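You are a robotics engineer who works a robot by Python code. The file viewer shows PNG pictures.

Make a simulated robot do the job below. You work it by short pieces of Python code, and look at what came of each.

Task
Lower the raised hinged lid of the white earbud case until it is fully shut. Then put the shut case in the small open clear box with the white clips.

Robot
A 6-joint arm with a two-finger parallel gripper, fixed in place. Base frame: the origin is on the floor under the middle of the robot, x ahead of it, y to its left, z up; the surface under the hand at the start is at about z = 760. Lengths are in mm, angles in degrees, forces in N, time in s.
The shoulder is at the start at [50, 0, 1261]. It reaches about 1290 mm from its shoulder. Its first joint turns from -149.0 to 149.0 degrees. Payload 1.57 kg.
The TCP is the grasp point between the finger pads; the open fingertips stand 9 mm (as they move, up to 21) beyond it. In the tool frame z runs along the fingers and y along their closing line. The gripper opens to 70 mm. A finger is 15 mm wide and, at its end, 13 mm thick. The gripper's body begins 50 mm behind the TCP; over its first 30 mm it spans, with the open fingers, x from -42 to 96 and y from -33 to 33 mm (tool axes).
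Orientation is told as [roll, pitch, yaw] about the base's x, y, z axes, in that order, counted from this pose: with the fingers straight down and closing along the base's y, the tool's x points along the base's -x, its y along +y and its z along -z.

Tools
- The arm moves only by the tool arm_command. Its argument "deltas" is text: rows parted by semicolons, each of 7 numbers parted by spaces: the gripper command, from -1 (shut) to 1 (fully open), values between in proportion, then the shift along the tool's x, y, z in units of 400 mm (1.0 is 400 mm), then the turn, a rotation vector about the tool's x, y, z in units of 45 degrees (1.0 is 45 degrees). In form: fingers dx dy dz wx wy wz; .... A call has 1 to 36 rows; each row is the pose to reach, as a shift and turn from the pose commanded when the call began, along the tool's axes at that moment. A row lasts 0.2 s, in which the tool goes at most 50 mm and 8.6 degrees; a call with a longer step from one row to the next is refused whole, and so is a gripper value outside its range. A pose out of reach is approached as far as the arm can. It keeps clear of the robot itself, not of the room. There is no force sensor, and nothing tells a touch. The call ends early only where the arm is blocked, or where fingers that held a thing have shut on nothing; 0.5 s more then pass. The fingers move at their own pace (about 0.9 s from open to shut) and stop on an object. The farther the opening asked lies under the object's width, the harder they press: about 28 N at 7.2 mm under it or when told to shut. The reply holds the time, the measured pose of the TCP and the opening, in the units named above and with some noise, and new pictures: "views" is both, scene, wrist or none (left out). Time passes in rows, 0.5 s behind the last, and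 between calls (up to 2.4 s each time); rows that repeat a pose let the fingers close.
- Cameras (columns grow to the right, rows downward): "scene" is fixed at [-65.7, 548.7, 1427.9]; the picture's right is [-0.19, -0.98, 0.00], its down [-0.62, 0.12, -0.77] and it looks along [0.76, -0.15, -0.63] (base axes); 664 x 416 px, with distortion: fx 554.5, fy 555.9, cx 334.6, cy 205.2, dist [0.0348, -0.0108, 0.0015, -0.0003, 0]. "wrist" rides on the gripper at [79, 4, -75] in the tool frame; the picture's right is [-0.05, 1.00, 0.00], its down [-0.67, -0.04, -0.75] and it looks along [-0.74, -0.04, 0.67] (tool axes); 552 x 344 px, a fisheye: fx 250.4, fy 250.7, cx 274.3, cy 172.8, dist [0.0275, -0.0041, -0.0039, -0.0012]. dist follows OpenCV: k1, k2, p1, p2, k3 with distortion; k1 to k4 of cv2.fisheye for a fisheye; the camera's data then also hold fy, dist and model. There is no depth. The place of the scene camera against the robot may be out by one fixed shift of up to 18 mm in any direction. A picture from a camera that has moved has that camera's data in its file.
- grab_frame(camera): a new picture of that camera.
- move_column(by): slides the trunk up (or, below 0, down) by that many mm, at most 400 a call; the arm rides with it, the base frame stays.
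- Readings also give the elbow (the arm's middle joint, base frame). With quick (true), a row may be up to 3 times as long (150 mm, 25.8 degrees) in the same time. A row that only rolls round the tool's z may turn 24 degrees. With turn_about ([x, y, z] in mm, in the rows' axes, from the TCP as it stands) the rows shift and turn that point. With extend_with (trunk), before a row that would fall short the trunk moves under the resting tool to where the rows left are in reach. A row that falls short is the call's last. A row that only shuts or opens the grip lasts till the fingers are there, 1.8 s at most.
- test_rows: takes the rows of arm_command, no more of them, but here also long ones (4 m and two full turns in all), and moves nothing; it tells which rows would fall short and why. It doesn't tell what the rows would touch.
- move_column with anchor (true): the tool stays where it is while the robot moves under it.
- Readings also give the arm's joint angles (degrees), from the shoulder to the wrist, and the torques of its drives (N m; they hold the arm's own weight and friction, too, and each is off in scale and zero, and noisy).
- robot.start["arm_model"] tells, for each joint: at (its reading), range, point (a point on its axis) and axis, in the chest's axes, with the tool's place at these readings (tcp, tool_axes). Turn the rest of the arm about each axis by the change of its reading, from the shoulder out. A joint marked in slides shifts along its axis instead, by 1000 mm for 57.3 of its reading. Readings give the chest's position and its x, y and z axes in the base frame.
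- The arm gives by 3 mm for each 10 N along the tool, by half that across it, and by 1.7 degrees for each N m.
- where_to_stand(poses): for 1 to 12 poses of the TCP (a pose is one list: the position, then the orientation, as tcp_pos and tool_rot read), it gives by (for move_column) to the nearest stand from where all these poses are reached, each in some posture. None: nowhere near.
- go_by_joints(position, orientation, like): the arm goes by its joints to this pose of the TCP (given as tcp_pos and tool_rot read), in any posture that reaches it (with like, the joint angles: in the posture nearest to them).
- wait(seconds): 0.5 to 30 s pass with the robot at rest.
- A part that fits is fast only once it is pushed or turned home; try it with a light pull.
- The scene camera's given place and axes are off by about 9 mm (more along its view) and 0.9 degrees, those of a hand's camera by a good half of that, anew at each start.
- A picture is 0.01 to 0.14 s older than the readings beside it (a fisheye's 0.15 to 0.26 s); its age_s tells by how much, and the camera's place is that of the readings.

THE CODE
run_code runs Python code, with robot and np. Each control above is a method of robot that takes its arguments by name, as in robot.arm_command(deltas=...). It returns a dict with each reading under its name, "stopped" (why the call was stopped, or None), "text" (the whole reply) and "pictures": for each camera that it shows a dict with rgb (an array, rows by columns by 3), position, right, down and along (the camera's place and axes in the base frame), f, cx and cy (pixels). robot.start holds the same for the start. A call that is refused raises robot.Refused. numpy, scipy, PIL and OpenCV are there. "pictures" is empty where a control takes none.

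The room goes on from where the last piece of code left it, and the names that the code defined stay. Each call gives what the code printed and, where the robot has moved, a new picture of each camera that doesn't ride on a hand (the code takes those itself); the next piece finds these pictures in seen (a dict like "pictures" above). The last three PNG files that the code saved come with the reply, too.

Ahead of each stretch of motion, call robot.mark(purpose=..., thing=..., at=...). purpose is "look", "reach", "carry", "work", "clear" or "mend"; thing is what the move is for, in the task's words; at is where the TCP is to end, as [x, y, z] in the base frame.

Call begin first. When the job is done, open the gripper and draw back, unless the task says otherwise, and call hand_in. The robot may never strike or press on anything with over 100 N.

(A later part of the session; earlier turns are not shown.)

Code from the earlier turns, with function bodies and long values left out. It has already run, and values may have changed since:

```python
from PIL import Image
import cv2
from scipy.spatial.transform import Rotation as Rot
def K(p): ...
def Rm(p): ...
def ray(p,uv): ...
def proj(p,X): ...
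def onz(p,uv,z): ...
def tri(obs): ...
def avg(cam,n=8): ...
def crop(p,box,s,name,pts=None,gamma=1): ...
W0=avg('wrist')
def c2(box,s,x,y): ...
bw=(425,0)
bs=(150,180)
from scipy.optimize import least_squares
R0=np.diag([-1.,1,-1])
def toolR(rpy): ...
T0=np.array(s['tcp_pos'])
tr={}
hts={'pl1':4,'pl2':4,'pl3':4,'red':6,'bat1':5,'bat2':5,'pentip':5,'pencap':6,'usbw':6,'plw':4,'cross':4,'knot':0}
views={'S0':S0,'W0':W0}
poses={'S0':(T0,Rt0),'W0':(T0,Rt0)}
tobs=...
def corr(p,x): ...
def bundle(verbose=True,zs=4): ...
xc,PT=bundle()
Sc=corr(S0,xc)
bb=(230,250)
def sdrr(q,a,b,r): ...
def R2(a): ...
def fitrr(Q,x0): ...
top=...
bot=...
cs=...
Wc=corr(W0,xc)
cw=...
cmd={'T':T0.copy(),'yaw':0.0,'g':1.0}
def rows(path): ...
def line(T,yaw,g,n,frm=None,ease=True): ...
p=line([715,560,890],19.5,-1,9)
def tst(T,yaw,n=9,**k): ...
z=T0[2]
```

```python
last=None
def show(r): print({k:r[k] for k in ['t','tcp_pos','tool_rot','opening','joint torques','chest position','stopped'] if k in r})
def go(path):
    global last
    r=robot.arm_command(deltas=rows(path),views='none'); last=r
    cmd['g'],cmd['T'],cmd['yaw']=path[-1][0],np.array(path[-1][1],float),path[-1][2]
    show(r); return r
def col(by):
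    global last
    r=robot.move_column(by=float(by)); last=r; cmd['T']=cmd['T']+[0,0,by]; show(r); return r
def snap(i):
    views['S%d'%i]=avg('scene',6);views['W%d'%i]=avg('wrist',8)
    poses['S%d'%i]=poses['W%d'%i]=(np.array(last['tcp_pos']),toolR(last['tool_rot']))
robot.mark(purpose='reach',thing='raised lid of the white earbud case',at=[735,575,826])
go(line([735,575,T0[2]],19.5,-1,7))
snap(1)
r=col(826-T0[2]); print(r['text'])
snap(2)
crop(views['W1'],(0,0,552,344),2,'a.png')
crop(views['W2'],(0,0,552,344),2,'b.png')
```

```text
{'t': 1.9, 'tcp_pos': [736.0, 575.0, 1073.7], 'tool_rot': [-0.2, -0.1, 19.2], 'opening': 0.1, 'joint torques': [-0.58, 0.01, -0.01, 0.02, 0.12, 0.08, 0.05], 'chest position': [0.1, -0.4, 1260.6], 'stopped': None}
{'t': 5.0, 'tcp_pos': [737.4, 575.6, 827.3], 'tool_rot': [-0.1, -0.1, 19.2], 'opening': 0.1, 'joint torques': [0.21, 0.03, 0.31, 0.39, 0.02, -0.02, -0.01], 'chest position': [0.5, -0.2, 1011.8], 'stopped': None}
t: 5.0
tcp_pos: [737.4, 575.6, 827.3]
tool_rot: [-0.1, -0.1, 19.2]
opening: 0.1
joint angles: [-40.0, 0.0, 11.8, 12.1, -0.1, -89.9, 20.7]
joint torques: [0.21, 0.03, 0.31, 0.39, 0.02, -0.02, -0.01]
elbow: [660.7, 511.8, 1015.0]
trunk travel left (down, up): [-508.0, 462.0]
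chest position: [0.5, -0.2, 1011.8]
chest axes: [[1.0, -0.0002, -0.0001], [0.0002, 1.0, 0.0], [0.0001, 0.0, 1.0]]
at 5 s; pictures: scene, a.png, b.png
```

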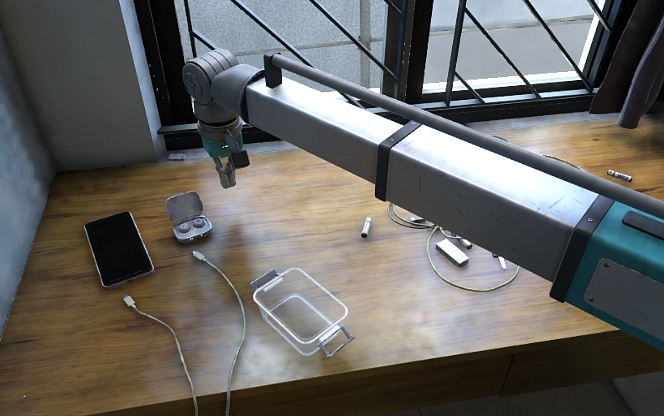

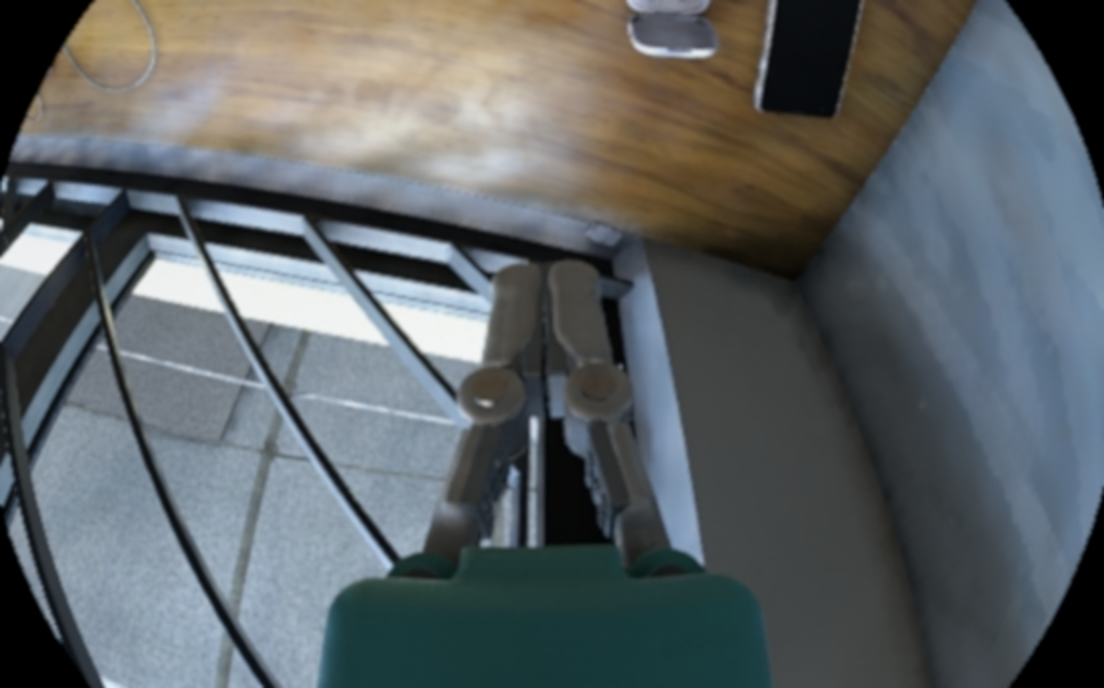

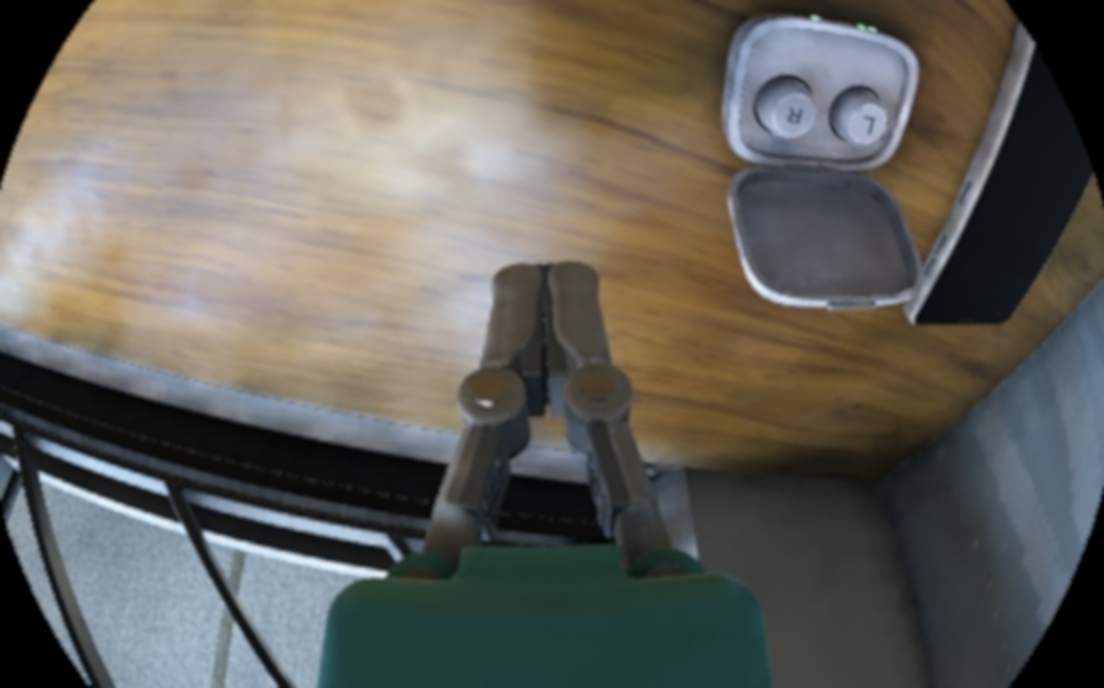

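```python
for k in ['W0','W1','W2']:
    T,R=poses[k]; print(k,views[k]['position'],R.T@(views[k]['position']-T))
    with np.printoptions(precision=4): print(R.T@Rm(views[k]))
crop(views['W2'],(350,0,480,170),7,'a.png',pts=proj(corr(views['W2'],xc),list(PT.values())))
crop(views['W1'],(280,0,440,150),7,'b.png',pts=proj(corr(views['W1'],xc),list(PT.values())),gamma=.8)
T,R=poses['S2']
crop(views['S2'],(190,125,270,200),12,'c.png',pts=proj(corr(views['S2'],xc),[T+R@[7.5,0,19]]))
```

```text
W0 [ 621.5  341.7 1150.3] [ 79.6   4.  -76.7]
[[-0.0549 -0.6649 -0.7449]
 [ 0.9985 -0.0358 -0.0417]
 [ 0.001  -0.7461  0.6659]]
W1 [ 660.9  553.  1150.7] [ 78.    3.7 -77.1]
[[-0.0506 -0.6669 -0.7434]
 [ 0.9987 -0.0334 -0.038 ]
 [ 0.0005 -0.7444  0.6678]]
W2 [660.3 553.3 902.1] [ 80.    4.2 -74.9]
[[-0.0517 -0.6664 -0.7438]
 [ 0.9987 -0.034  -0.039 ]
 [ 0.0007 -0.7449  0.6672]]
at 5 s; pictures: a.png, b.png, c.png
```

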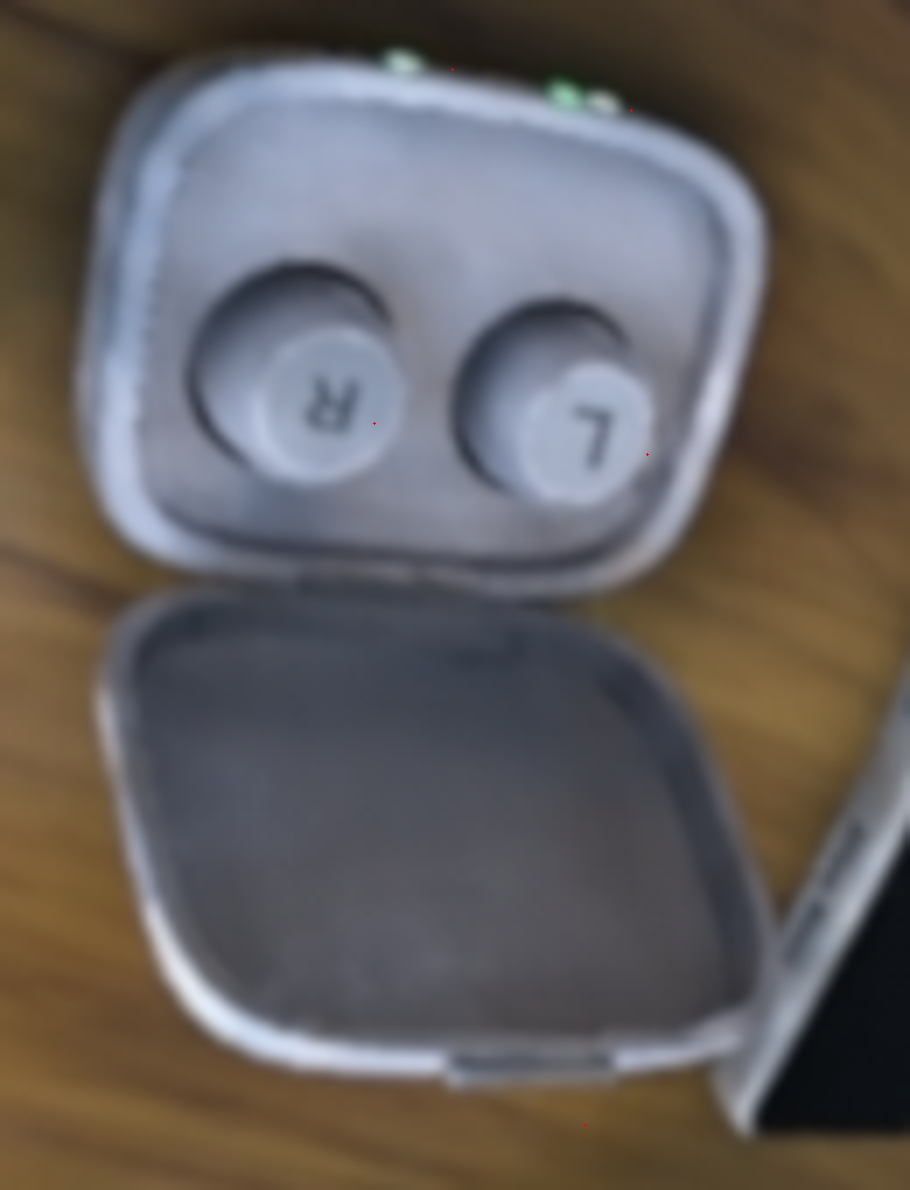

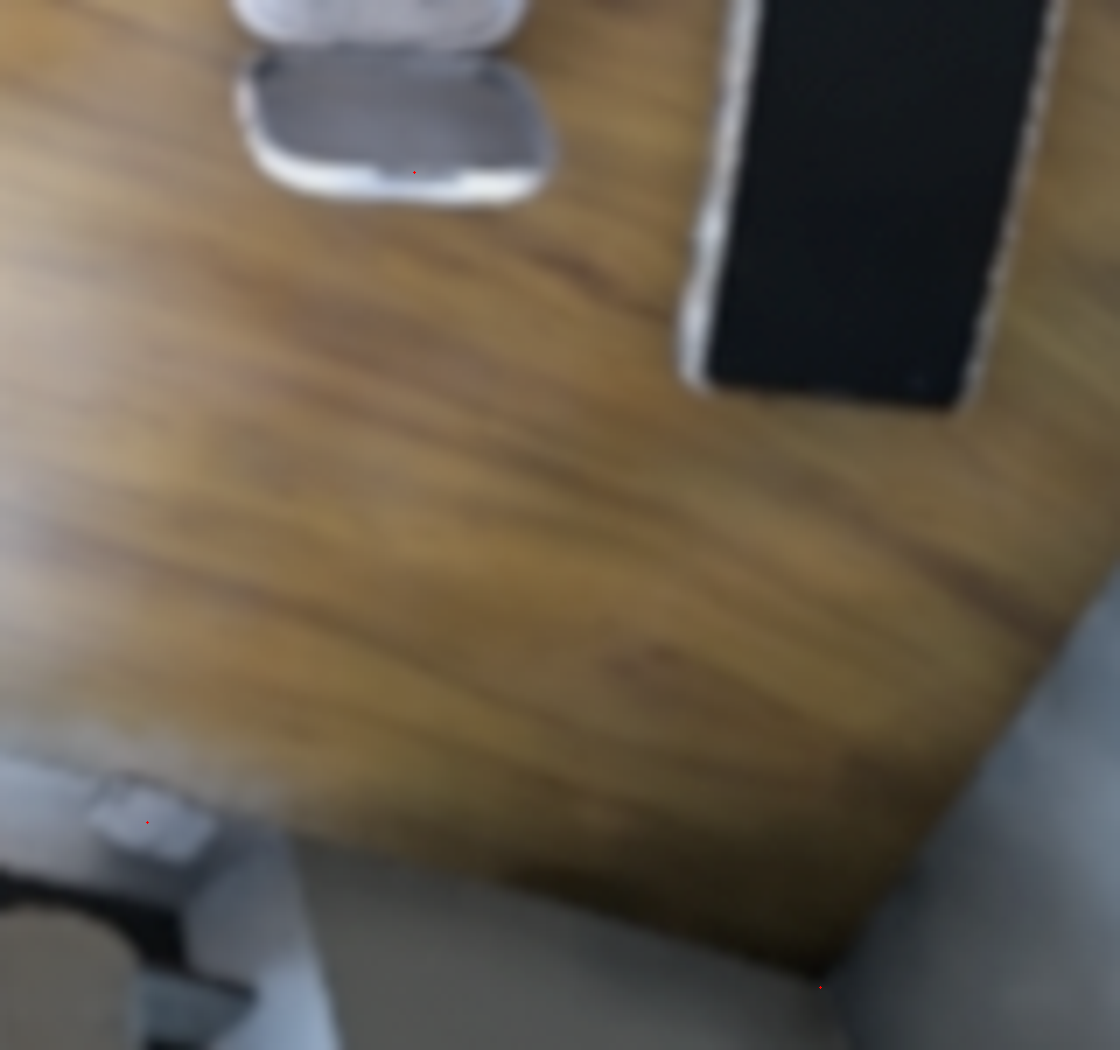

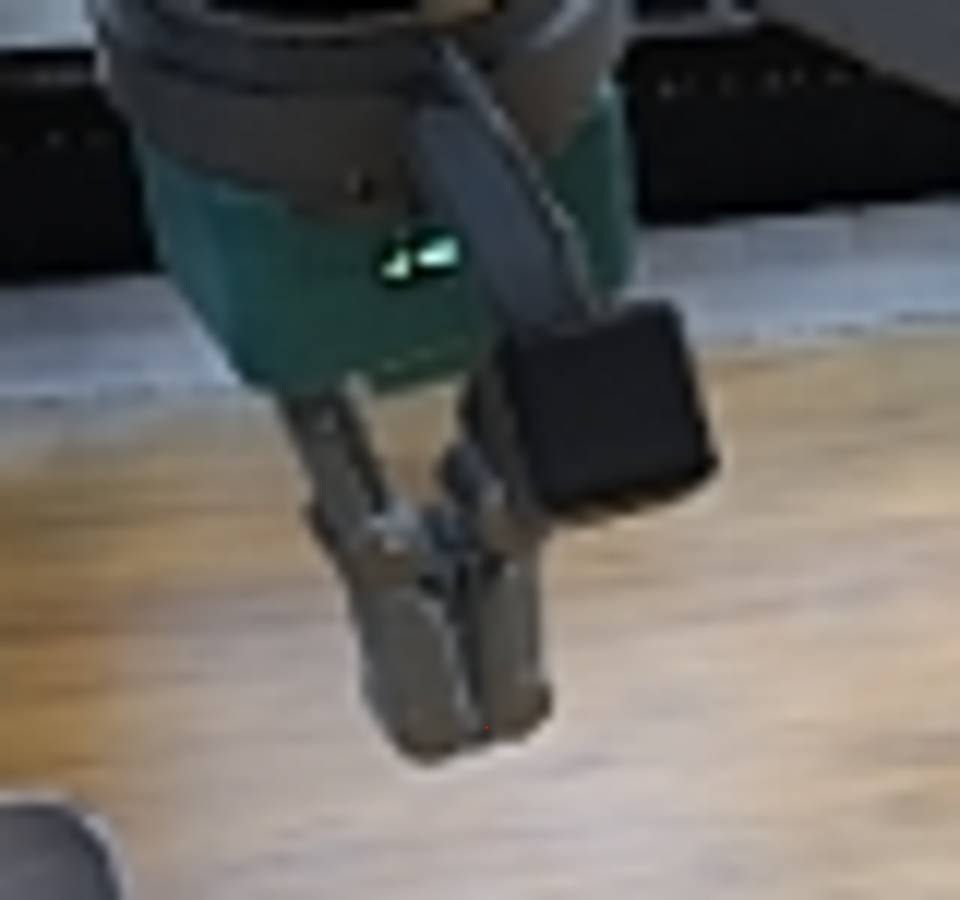

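```python
MT=np.array([79.1,4.0,-75.3]); MR=Rot.from_matrix([poses[k][1].T@Rm(views[k]) for k in ['W0','W1','W2']]).mean().as_matrix()
def tcp_from(p):
    R=Rm(p)@MR.T; return p['position']-R@MT,R
for i in range(3):
    poses['S%d'%i]=poses['W%d'%i]=tcp_from(views['W%d'%i]); T,R=poses['W%d'%i]; print(T,Rot.from_matrix(R@R0).as_euler('xyz',degrees=True))
def snap(i):
    views['S%d'%i]=avg('scene',6);views['W%d'%i]=avg('wrist',10)
    poses['S%d'%i]=poses['W%d'%i]=tcp_from(views['W%d'%i]); T,R=poses['W%d'%i]; print('tcp',T,Rot.from_matrix(R@R0).as_euler('xyz',degrees=True))
print([robot.grab_frame(camera='wrist')['pictures']['wrist']['position'] for _ in range(4)])
b2=(350,0)
for n,u in [('budL',(597,432)),('budR',(333,405)),('ledL',(583,99)),('ledR',(402,63)),('notch',(532,1062))]: tr[n]['W2']=c2(b2,7,*u)
tr['notch']['W1']=c2((280,0),7,418,173)
tr['notch']['W0']=c2(bw,14,718,680)
tr['sill']['W1']=c2((280,0),7,153,823)
tr['corner']['W1']=c2((280,0),7,822,984)
tr['ph1']={'W2':c2(b2,7,755,1130),'W1':c2((280,0),7,706,386),'W0':c2((420,20),8,580,318),'S0':c2((40,130),6,528,487)}
crop(views['W2'],(410,120,552,260),7,'a.png',gamma=.6)
crop(views['W2'],(220,115,330,225),9,'b.png',gamma=.8)
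xc,PT=bundle()
```

```text
[ 700.7  337.7 1075.1] [ 0.1 -0.1 -0. ]
[ 737.   575.2 1075.5] [-0.2 -0.  19.3]
[736.4 575.5 826.9] [-0.1 -0.1 19.2]
[array([660.3, 553.3, 902.1]), array([660.3, 553.3, 902.1]), array([660.3, 553.3, 902.1]), array([660.3, 553.3, 902.1])]
budL [676.2 657.8 769.7] [-0.   0.1] [0.4 0.3] [0.1 0.1]
budR [684.9 633.2 769.8] [-0.1  0. ] [-0.1 -0.1] [ 0. -0.]
ledL [651.5 645.7 761. ] [-0. -0.] [0.3 0.2] [0.1 0.1]
ledR [657.  629.  761.3] [-0.2  0.1] [0.4 0.2] [0.2 0.1]
notch [715.2 655.5 810. ] [-0.6 -0.3] [-0.  0.] [0.1 0.2] [0.1 0. ]
pl1 [707.2 193.8 756.6] [-0.3 -0. ] [-0.3 -0. ]
pl2 [721.7 189.1 756.3] [-0.1 -0.1] [-0.1 -0.2]
pl3 [814.   30.9 756.7] [-0.1 -0. ] [-0.1 -0. ]
red [799.8  61.2 758.8] [-0.1  0. ] [-0.1  0. ]
bat1 [739.6 -32.9 757.9] [-0.1  0. ] [-0.  0.]
bat2 [ 688.  -177.8  758.8] [ 0.5 -0. ] [0.2 0. ]
pentip [690.6 -52.6 757.8] [ 0. -0.] [ 0.  -0.1]
pencap [676.1  67.7 759. ] [-0.1  0. ] [-0.1  0.1]
usbw [646.2 -46.1 759.5] [0.2 0.1] [0.1 0.1]
plw [781.2 -47.1 757.3] [ 0.4 -0.1] [ 0.3 -0.1]
cross [728.   91.  757.1] [-0.5  0.2] [-0.5  0.3]
knot [ 820.6 -209.   753.6] [0.3 0.1] [0.2 0.1]
corner [902.  900.2 750.2] [0.6 0.2] [ 0.3 -0.4] [ 0.2 -0.2]
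sill [910.9 674.7 754.8] [-0.2  0.2] [-0.4 -0.3] [-0.  -0.4]
ph1 [744.  755.1 760.4] [0.1 0.2] [-0.2 -0.3] [-0.3  0. ] [-0.2  0.2]
W0 knuck -1 [-1.  -1.1]
W0 knuck 1 [0.7 0.7]
S0 knuck 1 [ 0.2 -0.2]
S0 knuck -1 [-0.6  0.2]
W0 tip -1 [ 1.1 -1.5]
W0 tip 1 [-1.1 -1. ]
W0 tipb -1 [-0.2 -1.8]
W0 tipb 1 [0. 0.]
S0 tip 1 [ 0.1 -1.1]
S0 tip -1 [-0.4  0. ]
[-10.84  12.91  16.44  -0.7    1.03  -0.66   2.24  -1.81   0.85   0.46
  -0.66  -0.06 752.91   7.24  45.89 -29.31   7.32] 21.388084354519854
[3.67 3.84 2.05 0.23 0.22 0.1  0.44 0.89 1.33 0.14 0.14 0.1  2.24 1.35
 0.72 1.39 1.02 0.96 1.1  1.83]
at 5 s; pictures: a.png, b.png
```

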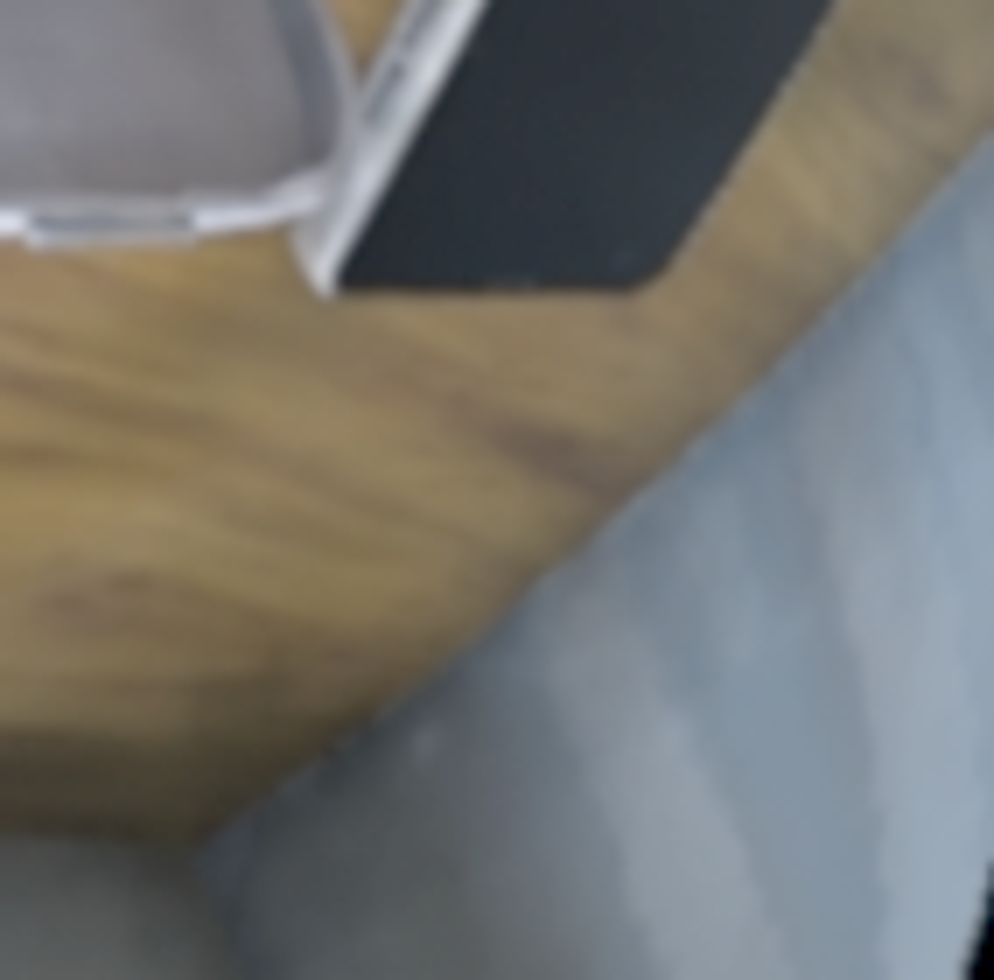

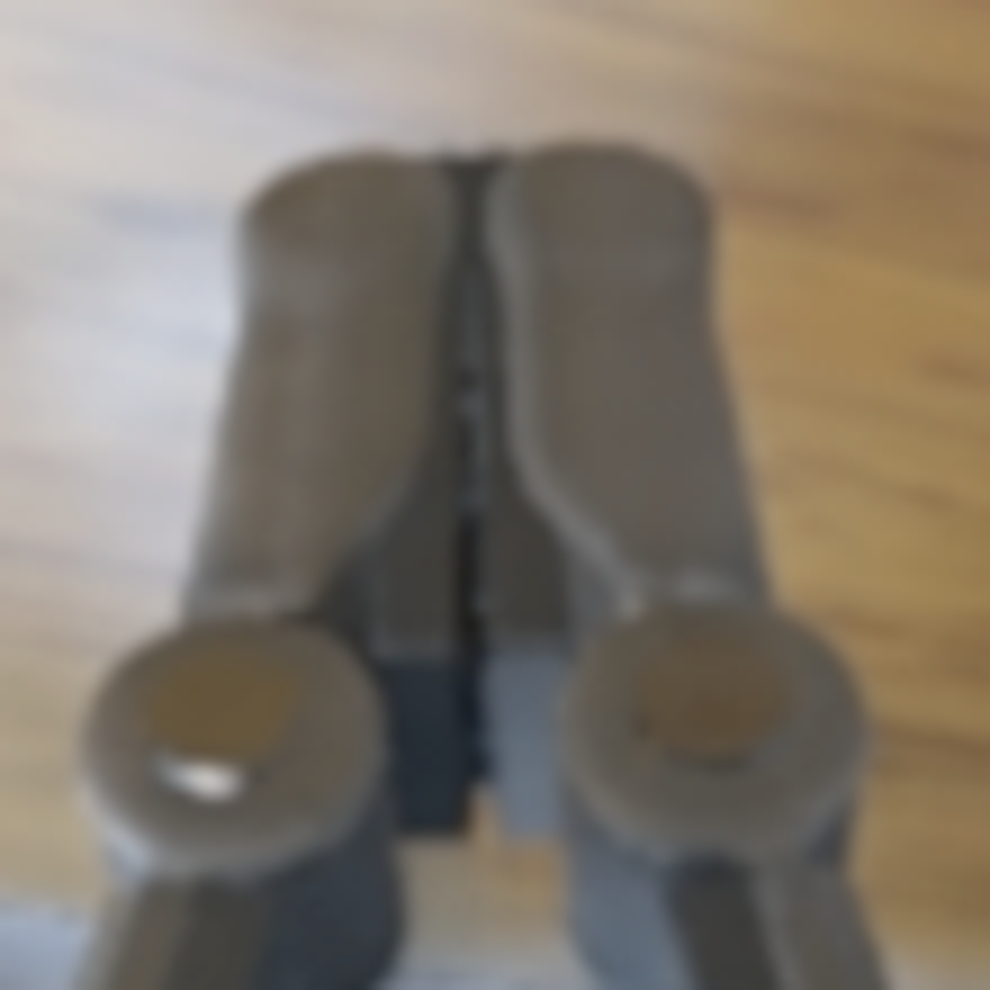

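```python
tr['corner']['W2']=c2((410,120),7,190,848)
tr['ph2']={'W2':c2((410,120),7,650,288),'W1':c2((280,0),7,960,406),'W0':c2((420,20),8,755,290),'S0':c2((40,130),6,271,570)}
tr['spot']={'W2':c2((410,120),7,535,447),'W1':c2((280,0),7,985,602)};hts['spot']=0
b3=(220,115)
tobs2=[('W2','cknuck',-1,c2(b3,9,232,738)),('W2','cknuck',1,c2(b3,9,714,724)),('W2','ctip',0,c2(b3,9,470,158)),
       ('S2','ctip',0,c2((190,125),12,478,745))]
def pert(p,d,T):
    q=dict(p);Q=Rot.from_rotvec(np.radians(d[3:])).as_matrix()
    q['position']=T+Q@(p['position']-T)+d[:3]
    q['right'],q['down'],q['along']=(Q@Rm(p)).T
    return q
def bundle(verbose=True,zs=10,fs=0.003):
    global VC,PC
    names=list(tr); ids=sorted({int(k[1:]) for k in views}); n0=20+6*len(ids)
    X0=[tri([(corr(views[v],xc),uv) for v,uv in tr[n].items()])[0] for n in names]
    x0=np.r_[xc[:17],11.6,0,0,np.zeros(6*len(ids)),np.ravel(X0)]
    byv={}
    for i,n in enumerate(names):
        for v,uv in tr[n].items(): byv.setdefault(v,[]).append((i,uv))
    def mk(x):
        V={};Pp={}
        for j,i in enumerate(ids):
            d=x[20+6*j:26+6*j];T,R=poses['W%d'%i]
            V['S%d'%i]=corr(views['S%d'%i],x);V['W%d'%i]=pert(corr(views['W%d'%i],x),d,T)
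            for k,e in (('S',x[18]),('W',x[19])):
                q=V['%s%d'%(k,i)];q['f']=q['f']*(1+e);q['fy']=q['fy']*(1+e)
            Pp[i]=(T+d[:3],Rot.from_rotvec(np.radians(d[3:])).as_matrix()@R)
        return V,Pp
    def res(x,rep=False):
        V,Pp=mk(x);X=x[n0:].reshape(-1,3)
        r=[x[0:3]/[10,10,13],x[3:6]/.7,x[6:9]/[3,3,4],x[9:12]/.45,[(x[12]-760)/zs,(x[13]-9)/2,(x[14]-42)/5,(x[15]+28)/10,(x[16]-8.3)/.7,(x[17]-11.6)/1,x[18]/fs,x[19]/fs],(x[20:n0].reshape(-1,6)/[.7,.7,.7,.12,.12,.12]).ravel()]
        for v,l in byv.items():
            e=proj(V[v],X[[i for i,_ in l]])-np.array([u for _,u in l]);r.append(e.ravel()/.45)
            if rep: print(v,[(names[i],e[j]) for j,(i,_) in enumerate(l) if np.abs(e[j]).max()>.6])
        r.append([(X[i,2]-x[12]-hts[n])/1.2 for i,n in enumerate(names) if n in hts])
        for v,k,sd,uv in tobs+tobs2:
            T,R=Pp[int(v[1:])]
            l={'knuck':[x[13],sd*x[14],x[15]],'tip':[7.5,sd*35,x[16]],'tipb':[-7.5,sd*35,x[16]],'cknuck':[x[13],sd*(x[14]-35),x[15]+x[17]],'ctip':[7.5,0,x[16]+x[17]]}[k]
            e=proj(V[v],T+R@l)[0]-uv
            r.append(e/(1.2 if v[0]=='W' else .7))
            if rep: print(v,k,sd,e)
        return np.concatenate(r)
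    o=least_squares(res,x0,loss='soft_l1',f_scale=2,x_scale='jac')
    if verbose: res(o.x,True)
    sd=np.sqrt(np.diag(np.linalg.inv(o.jac.T@o.jac)))
    with np.printoptions(precision=3): print(o.x[:20],o.cost); print(sd[:20]); print(o.x[20:n0].reshape(-1,6))
    VC,PC=mk(o.x)
    PT={n:o.x[n0+3*i:n0+3+3*i] for i,n in enumerate(names)}
    for n in ['budL','budR','ledL','ledR','notch','corner','spot','ph1','ph2']: print(n,PT[n],sd[n0+3*names.index(n):][:3])
    return o.x,PT
xc,PT=bundle()
```

```text
W0 []
S0 []
W2 [('spot', array([0.9, 0.6]))]
W1 [('ph2', array([0.2, 0.9])), ('spot', array([-0.9, -0.2]))]
W0 knuck -1 [0.4 0.4]
W0 knuck 1 [0.3 0.7]
S0 knuck 1 [0.8 0.1]
S0 knuck -1 [-0.9 -0. ]
W0 tip -1 [ 1.1 -0.6]
W0 tip 1 [-0.9 -0.5]
W0 tipb -1 [-0.3 -0.9]
W0 tipb 1 [0.1 0.3]
S0 tip 1 [ 0.1 -0.8]
S0 tip -1 [-0.  0.]
W2 cknuck -1 [-0.9 -0.4]
W2 cknuck 1 [ 0.3 -0.7]
W2 ctip 0 [ 0.4 -0.2]
S2 ctip 0 [-0.1 -3. ]
[ -1.108  11.251  20.096  -0.771   0.365  -0.504   0.759  -2.981   1.222
   0.288   0.005   0.202 750.129   8.299  44.877 -29.067   8.063  11.051
   0.      0.001] 41.31471828068409
[4.234 4.319 4.326 0.265 0.261 0.142 0.438 0.695 0.998 0.2   0.208 0.172
 2.21  0.93  0.361 1.016 0.699 0.452 0.003 0.002]
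[[-0.045 -0.722 -0.58  -0.075  0.002  0.003]
 [ 0.011 -0.463 -0.269 -0.099 -0.005 -0.12 ]
 [ 0.027  1.684  1.197  0.177  0.029  0.109]]
budL [675.4 658.6 772.2] [1.1 1.4 2. ]
budR [684.2 634.2 772.2] [1.1 1.3 2. ]
ledL [651.  646.6 763.4] [1.1 1.3 2. ]
ledR [656.6 630.  763.5] [1.  1.2 2. ]
notch [714.3 656.4 811.9] [1.1 1.3 1.7]
corner [903.1 904.2 751. ] [2.4 2.9 2.3]
spot [768.9 873.3 745.4] [2.  3.4 2.7]
ph1 [742.4 756.  763.9] [1.4 1.8 2. ]
ph2 [720.9 823.6 762.2] [1.6 2.1 2. ]
at 5 s; pictures: none, as the robot has not moved
```

```python
def rect(p,z,x0=600,x1=930,y0=250,y1=920,s=1.):
    xs=np.arange(x1,x0,-1/s);ys=np.arange(y1,y0,-1/s)
    Xg,Yg=np.meshgrid(xs,ys,indexing='ij')
    u=proj(p,np.c_[Xg.ravel(),Yg.ravel(),np.full(Xg.size,z)]).reshape(*Xg.shape,2).astype(np.float32)
    return cv2.remap(p['rgb'],u[...,0],u[...,1],cv2.INTER_CUBIC)
ims=[rect(VC[k],xc[12]) for k in ['S0','W0','W1','W2']]
Image.fromarray(np.vstack([np.hstack(ims[:2]),np.hstack(ims[2:])])).save('a.png')
def hp(im,a=1.5,b=7):
    g=np.log(im[...,0].astype(np.float32)+5); return cv2.GaussianBlur(g,(0,0),a)-cv2.GaussianBlur(g,(0,0),b)
h=[np.clip(128+hp(i)*1500,0,255).astype(np.uint8) for i in ims]
Image.fromarray(np.vstack([np.hstack(h[:2]),np.hstack(h[2:])])).save('b.png')
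_=bundle(fs=.02)
```

```text
W0 []
S0 []
W2 [('spot', array([0.9, 0.5]))]
W1 [('ph2', array([0.2, 0.9])), ('spot', array([-1. , -0.2]))]
W0 knuck -1 [0.4 0.4]
W0 knuck 1 [0.3 0.7]
S0 knuck 1 [0.7 0.1]
S0 knuck -1 [-0.9 -0. ]
W0 tip -1 [ 1.1 -0.7]
W0 tip 1 [-0.9 -0.5]
W0 tipb -1 [-0.3 -0.9]
W0 tipb 1 [0.  0.3]
S0 tip 1 [ 0.1 -0.8]
S0 tip -1 [-0.  0.]
W2 cknuck -1 [-0.9 -0.4]
W2 cknuck 1 [ 0.3 -0.7]
W2 ctip 0 [ 0.4 -0.2]
S2 ctip 0 [-0. -3.]
[ -0.395  10.902  14.397  -0.786   0.315  -0.525   0.679  -2.867   0.931
   0.35    0.046   0.188 749.775   8.313  44.875 -29.107   8.079  11.056
   0.008   0.004] 40.86848778375855
[4.412 4.771 9.847 0.29  0.27  0.145 0.447 0.705 1.05  0.212 0.213 0.173
 2.264 0.931 0.36  1.017 0.697 0.453 0.011 0.003]
[[-0.087 -0.618 -0.521 -0.064  0.009  0.016]
 [ 0.009 -0.521 -0.292 -0.111 -0.003 -0.133]
 [ 0.079  1.594  1.127  0.182  0.022  0.109]]
budL [675.4 658.5 772.2] [1.1 1.4 1.9]
budR [684.2 634.  772.1] [1.1 1.3 2. ]
ledL [651.1 646.5 763.3] [1.1 1.3 1.9]
ledR [656.6 629.9 763.4] [1.  1.2 2. ]
notch [714.3 656.3 811.8] [1.1 1.3 1.6]
corner [903.  903.7 750.6] [2.4 3.  2.3]
spot [769.  873.  745.1] [2.  3.4 2.7]
ph1 [742.4 755.8 763.7] [1.4 1.8 2. ]
ph2 [721.1 823.5 761.9] [1.6 2.1 2.1]
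at 5 s; pictures: a.png, b.png
```

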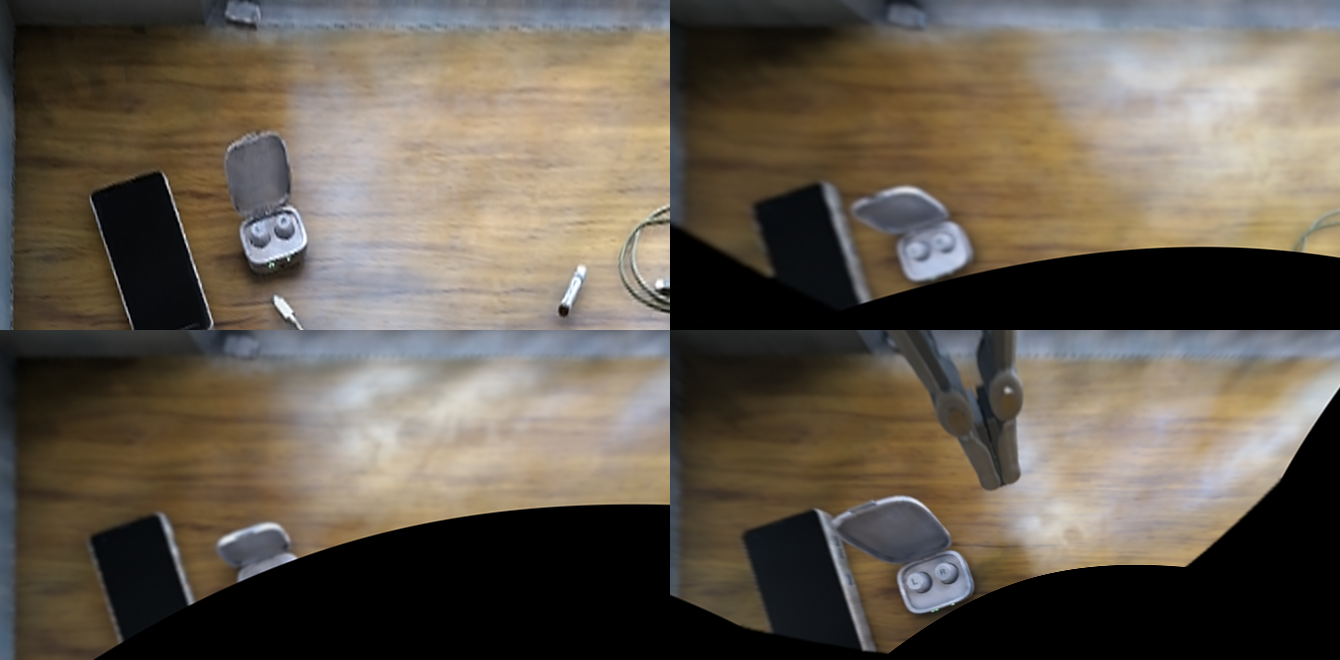

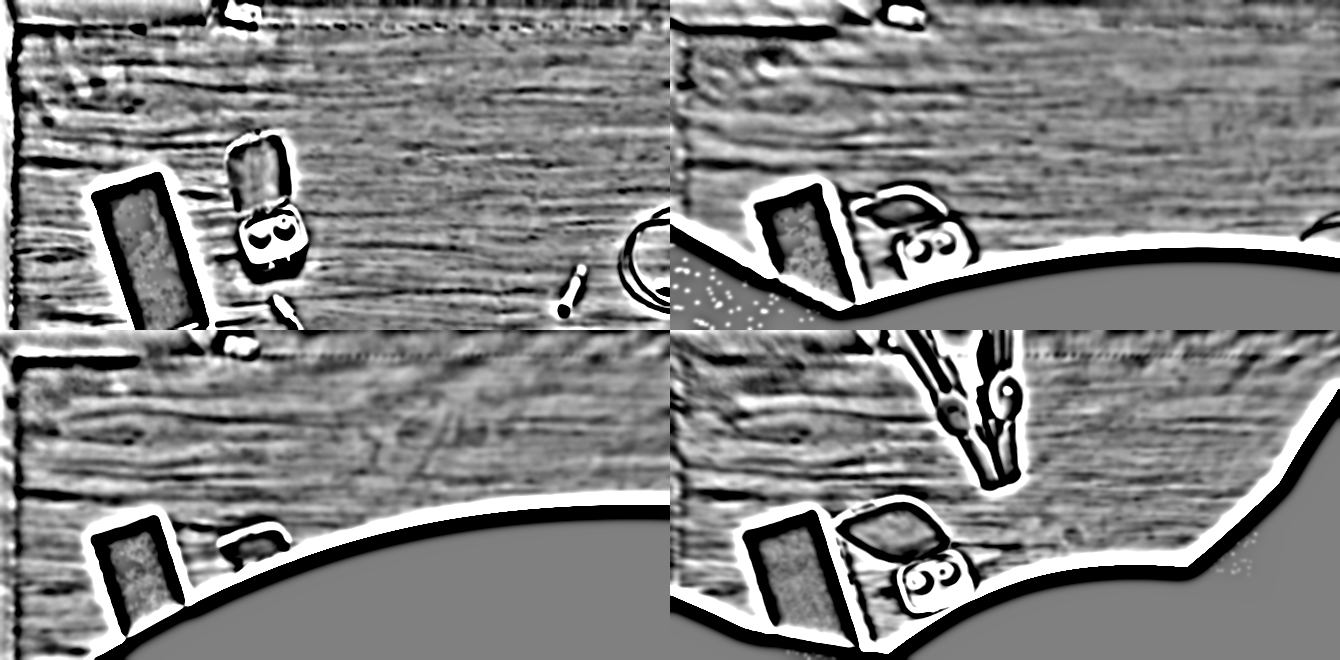

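```python
for box in [(60,180,220,310),(420,280,660,400),(0,100,170,200)]:
    g=lambda k:views[k]['rgb'][box[1]:box[3],box[0]:box[2]].mean(2).astype(np.float32)
    print([np.round(cv2.findTransformECC(g('S0'),g(k),np.eye(2,3,dtype=np.float32),cv2.MOTION_TRANSLATION)[1][:,2],2) for k in ('S1','S2')])
print([views[k]['position'] for k in ('S0','S1','S2')])
T,R=PC[2]
pts=[T+R@l for l in [[7.5,0,19.1],[8.3,9.9,-18],[8.3,-9.9,-18],[7.5,13,14],[7.5,-13,14],[79,4,-75],[0,0,-186]]]
crop(views['S2'],(170,40,270,200),7,'a.png',pts=proj(VC['S2'],pts),gamma=.6)
cw2=[c2(b2,7,*u) for u in [(300,62),(480,78),(650,122),(735,165),(768,250),(750,350),(712,480),(660,565),(560,598),(180,565),(120,520),(102,430),(118,280),(145,160),(200,85)]]
for z in (763,765,767,769):
    print(z,'S',fitrr(onz(VC['S0'],cs,z),[675,643,18,46,60,12])[0],'W0',fitrr(onz(VC['W0'],cw,z),[675,643,18,46,60,12])[0],'W2',fitrr(onz(VC['W2'],cw2,z),[675,643,18,46,60,12]))
```

```text
[array([-0., -0.], dtype=float32), array([-0.1,  0.1], dtype=float32)]
[array([-0.,  0.], dtype=float32), array([-1.3,  0.5], dtype=float32)]
[array([ 0., -0.], dtype=float32), array([-0.,  0.], dtype=float32)]
[array([ -65.7,  548.7, 1427.9]), array([ -65.7,  548.7, 1427.9]), array([ -65.7,  548.7, 1427.9])]
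763 S [680.3 645.1  20.2  45.   61.4  12.1] W0 [677.3 648.2  18.3  48.7  63.1  15.4] W2 (array([676.5, 647.8,  19.3,  47.6,  63.7,  14.2]), np.float64(0.6683187411071607))
765 S [678.  644.8  20.2  44.9  61.3  12. ] W0 [677.  646.6  18.3  48.5  62.8  15.4] W2 (array([676.3, 646.4,  19.3,  46.9,  62.7,  14. ]), np.float64(0.6585942227108603))
767 S [675.7 644.5  20.2  44.7  61.1  12. ] W0 [676.7 645.   18.3  48.2  62.4  15.3] W2 (array([676. , 645.1,  19.3,  46.2,  61.8,  13.8]), np.float64(0.6488726345307114))
769 S [673.4 644.2  20.2  44.6  60.9  12. ] W0 [676.4 643.4  18.3  48.   62.1  15.2] W2 (array([675.8, 643.7,  19.3,  45.5,  60.9,  13.6]), np.float64(0.6391465440690105))
at 5 s; pictures: a.png
```

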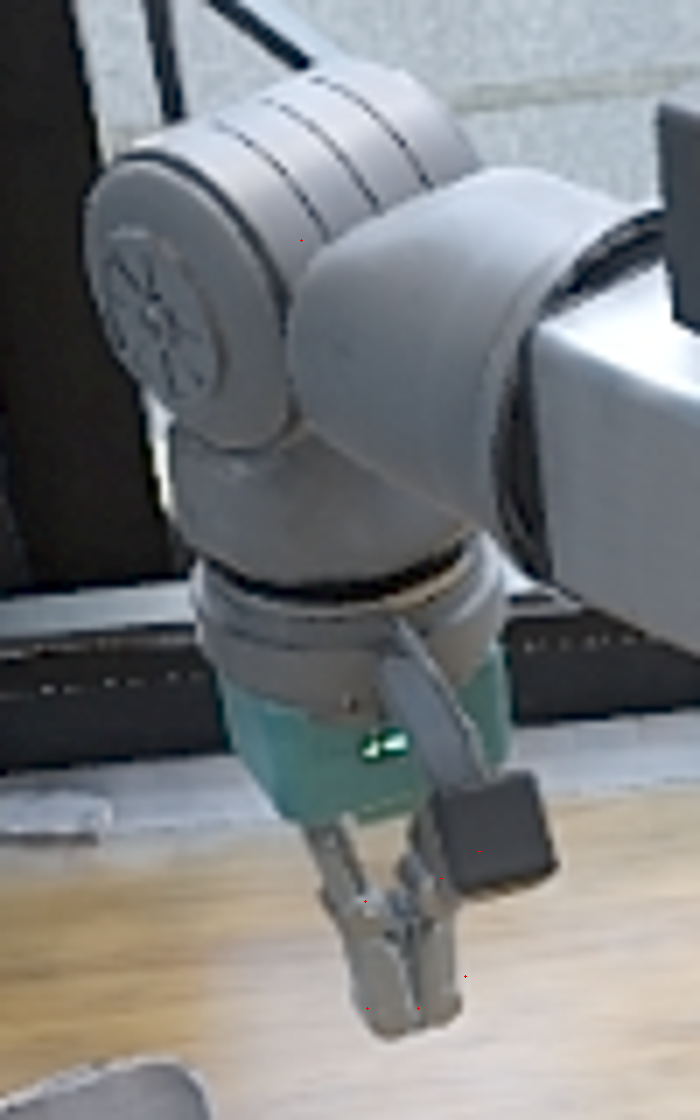

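```python
import inspect
del tr['spot']; hts.pop('spot')
tobs2+= [('S2','cknuck',1,c2((190,125),12,378,560)),('S2','cknuck',-1,c2((190,125),12,505,520))]
def bundle(verbose=True,zs=10,fs=0.003,ps=.7,rs=.12,cs_=.3,ks=.001,loss='linear'):
    global VC,PC
    names=list(tr); ids=sorted({int(k[1:]) for k in views}); n1=20+6*len(ids); n0=n1+6
    X0=[tri([(corr(views[v],xc),uv) for v,uv in tr[n].items()])[0] for n in names]
    x0=np.r_[xc[:17],11.6,0,0,np.zeros(6*len(ids)+6),np.ravel(X0)]
    byv={}
    for i,n in enumerate(names):
        for v,uv in tr[n].items(): byv.setdefault(v,[]).append((i,uv))
    def mk(x):
        V={};Pp={}
        for j,i in enumerate(ids):
            d=x[20+6*j:26+6*j];T,R=poses['W%d'%i]
            V['S%d'%i]=corr(views['S%d'%i],x);V['W%d'%i]=pert(corr(views['W%d'%i],x),d,T)
            for k,e,c in (('S',x[18],x[n1:n1+3]),('W',x[19],x[n1+3:n0])):
                q=V['%s%d'%(k,i)];q['f']=q['f']*(1+e);q['fy']=q['fy']*(1+e);q['cx']=q['cx']+c[0];q['cy']=q['cy']+c[1]
                dd=np.array(q['dist'],float);dd[0]+=c[2];q['dist']=dd
            Pp[i]=(T+d[:3],Rot.from_rotvec(np.radians(d[3:])).as_matrix()@R)
        return V,Pp
    def res(x,rep=False):
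        V,Pp=mk(x);X=x[n0:].reshape(-1,3)
        r=[x[0:3]/[10,10,13],x[3:6]/.7,x[6:9]/[3,3,4],x[9:12]/.45,[(x[12]-760)/zs,(x[13]-9)/2,(x[14]-42)/5,(x[15]+28)/10,(x[16]-8.3)/.7,(x[17]-11.6)/1,x[18]/fs,x[19]/fs],(x[20:n1].reshape(-1,6)/[ps,ps,ps,rs,rs,rs]).ravel(),x[n1:n0]/[cs_,cs_,ks,cs_,cs_,ks]]
        for v,l in byv.items():
            e=proj(V[v],X[[i for i,_ in l]])-np.array([u for _,u in l]);r.append(e.ravel()/.45)
            if rep: print(v,[(names[i],e[j]) for j,(i,_) in enumerate(l) if np.abs(e[j]).max()>.6])
        r.append([(X[i,2]-x[12]-hts[n])/1.2 for i,n in enumerate(names) if n in hts])
        for v,k,sd,uv in tobs+tobs2:
            T,R=Pp[int(v[1:])]
            l={'knuck':[x[13],sd*x[14],x[15]],'tip':[7.5,sd*35,x[16]],'tipb':[-7.5,sd*35,x[16]],'cknuck':[x[13],sd*(x[14]-35),x[15]+x[17]],'ctip':[7.5,0,x[16]+x[17]]}[k]
            e=proj(V[v],T+R@l)[0]-uv
            r.append(e/(1.2 if v[0]=='W' else .7))
            if rep and np.abs(e).max()>.8: print(v,k,sd,e)
        return np.concatenate(r)
    o=least_squares(res,x0,loss=loss,f_scale=2,x_scale='jac')
    if verbose: res(o.x,True)
    sd=np.sqrt(np.diag(np.linalg.inv(o.jac.T@o.jac)))
    with np.printoptions(precision=3,linewidth=200): print(o.x[:20],'cost',o.cost);  print(o.x[20:n0].reshape(-1,6))
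    VC,PC=mk(o.x)
    PT={n:o.x[n0+3*i:n0+3+3*i] for i,n in enumerate(names)}
    T,R=PC[ids[-1]]
    for n in ['budR','notch']: print(n,PT[n],'rel. to shut tip, tool axes',R.T@(PT[n]-T)-[0,0,o.x[16]+o.x[17]])
    return o.x,PT
_=bundle();print()
_=bundle(ps=5,rs=1);print()
_=bundle(fs=.02,cs_=5,ks=.03)
```

```text
W0 [('notch', array([-0.7, -0.6]))]
S0 [('notch', array([-0.3,  0.8]))]
W2 [('notch', array([0. , 0.6]))]
W1 [('ph2', array([-0.1,  0.7]))]
W0 knuck 1 [0.2 0.9]
W0 tip -1 [ 1.1 -0.5]
W0 tipb -1 [-0.2 -0.9]
W2 cknuck -1 [-0.9 -1.3]
W2 cknuck 1 [ 0.3 -1.6]
S2 ctip 0 [-0.6 -1.7]
S2 cknuck 1 [ 0.1 -1.6]
S2 cknuck -1 [ 0.5 -1.6]
[ -1.671  12.091  23.881  -0.603   0.43   -0.583   0.938  -3.265   1.381   0.163  -0.099   0.193 754.29    8.155  44.914 -28.883   8.035  11.482   0.001   0.001] cost 42.53560449467687
[[ 0.017 -0.519 -0.201 -0.102  0.026  0.048]
 [-0.219 -0.931 -0.372 -0.141  0.025 -0.097]
 [ 0.184  1.446  0.691  0.208 -0.032  0.038]
 [ 0.021 -0.01   0.     0.035  0.006  0.   ]]
budR [684.2 632.3 774.2] rel. to shut tip, tool axes [31.4 69.5 33.9]
notch [714.1 655.  812.4] rel. to shut tip, tool axes [-4.5 81.1 -4.2]

W0 [('notch', array([-0.8, -0.8]))]
S0 [('notch', array([-0. ,  0.9]))]
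W2 [('notch', array([0.1, 0.6]))]
W1 [('ph2', array([-0. ,  0.6]))]
W0 tip -1 [ 0.9 -0.3]
W0 tip 1 [-0.9 -0.4]
W2 cknuck -1 [-0.5 -0.9]
W2 cknuck 1 [ 0.3 -1.3]
S2 ctip 0 [-0.7 -1.1]
S2 cknuck 1 [ 0.  -1.2]
S2 cknuck -1 [ 0.4 -1.1]
[ -0.102   7.84   25.089  -0.744   0.222  -0.497   0.408  -3.197   1.441   0.226   0.179   0.298 758.602   8.359  44.828 -28.945   8.063  11.299   0.001  -0.   ] cost 28.934461266032983
[[ 0.555  0.485  1.091 -0.118  0.322 -0.114]
 [-1.444 -3.145  0.151  0.309  0.077 -0.433]
 [-0.717  2.95   2.975  0.621  0.223 -0.015]
 [ 0.006 -0.008  0.    -0.024  0.013 -0.   ]]
budR [682.4 633.3 779. ] rel. to shut tip, tool axes [32.3 68.8 32.1]
notch [712.1 655.3 817. ] rel. to shut tip, tool axes [-3.  80.2 -5.6]

W0 [('notch', array([-0.6, -0.6]))]
S0 [('notch', array([-0.2,  0.8]))]
W2 [('notch', array([-0. ,  0.6])), ('corner', array([0.6, 0.1]))]
W1 [('ph2', array([-0.2,  0.7]))]
W0 tip -1 [ 1.1 -0.5]
W2 cknuck -1 [-0.8 -1.3]
W2 cknuck 1 [ 0.2 -1.6]
S2 ctip 0 [-0.5 -1.7]
S2 cknuck 1 [ 0.1 -1.6]
S2 cknuck -1 [ 0.6 -1.7]
[  0.447  10.312  18.402  -0.508   0.485  -0.577   0.921  -2.999   0.882   0.159   0.093   0.242 754.006   8.176  44.902 -28.927   8.072  11.482   0.007   0.006] cost 41.31156110534507
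[[-0.002 -0.409 -0.077 -0.059  0.036  0.055]
 [-0.218 -0.972 -0.444 -0.17   0.026 -0.1  ]
 [ 0.212  1.385  0.624  0.221 -0.048  0.037]
 [ 2.051 -1.94   0.014  0.835  0.676 -0.001]]
budR [684.2 632.1 774.2] rel. to shut tip, tool axes [31.5 69.4 33.8]
notch [714.1 654.7 812.5] rel. to shut tip, tool axes [-4.3 80.8 -4.4]
at 5 s; pictures: none, as the robot has not moved
```

```python
xc,PT=bundle(verbose=False)
cmd['T']=np.array([736.3,575.3,826.7]);cmd['yaw']=19.3
cy=19.4;A=np.array([np.cos(np.radians(cy)),np.sin(np.radians(cy)),0]);B=np.array([-A[1],A[0],0])
H=np.array([698.2,651.0,0])
def ab(a,b): return H+a*A+b*B+[0,0,cmd['T'][2]]
robot.mark(purpose='reach',thing='raised lid of the white earbud case',at=[736,575,818])
col(-9)
robot.mark(purpose='work',thing='raised lid of the white earbud case',at=ab(11,0).round().tolist())
path=[(-1,ab(a,b),19.3) for a,b in [(22,-77),(35,-61),(42,-39),(42,-17),(38,-4),(32,0),(26,0),(21,0),(16,0),(11,0)]]
go(path)
snap(3)
crop(views['W3'],(0,0,552,344),2,'a.png')
crop(views['S3'],(150,160,230,255),11,'b.png')
crop(views['W3'],(190,0,360,170),6,'c.png',pts=proj(corr(views['W3'],xc),list(PT.values())))
```

```text
[ -1.671  12.091  23.881  -0.603   0.43   -0.583   0.938  -3.265   1.381   0.163  -0.099   0.193 754.29    8.155  44.914 -28.883   8.035  11.482   0.001   0.001] cost 42.53560449467687
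[[ 0.017 -0.519 -0.201 -0.102  0.026  0.048]
 [-0.219 -0.931 -0.372 -0.141  0.025 -0.097]
 [ 0.184  1.446  0.691  0.208 -0.032  0.038]
 [ 0.021 -0.01   0.     0.035  0.006  0.   ]]
budR [684.2 632.3 774.2] rel. to shut tip, tool axes [31.4 69.5 33.9]
notch [714.1 655.  812.4] rel. to shut tip, tool axes [-4.5 81.1 -4.2]
{'t': 5.7, 'tcp_pos': [738.2, 575.3, 817.8], 'tool_rot': [-0.1, -0.1, 19.2], 'opening': 0.1, 'joint torques': [-0.34, 0.04, 0.11, 0.18, -0.01, -0.03, 0.02], 'chest position': [0.0, -0.7, 1002.7], 'stopped': None}
{'t': 8.1, 'tcp_pos': [709.8, 653.8, 818.1], 'tool_rot': [-0.1, -0.1, 19.1], 'opening': 0.1, 'joint torques': [-0.31, 0.03, 0.15, 0.34, 0.02, -0.07, 0.02], 'chest position': [-0.4, 0.1, 1004.0], 'stopped': None}
tcp [708.4 654.4 818.8] [-0.  -0.1 19.3]
at 8 s; pictures: scene, a.png, b.png, c.png
```

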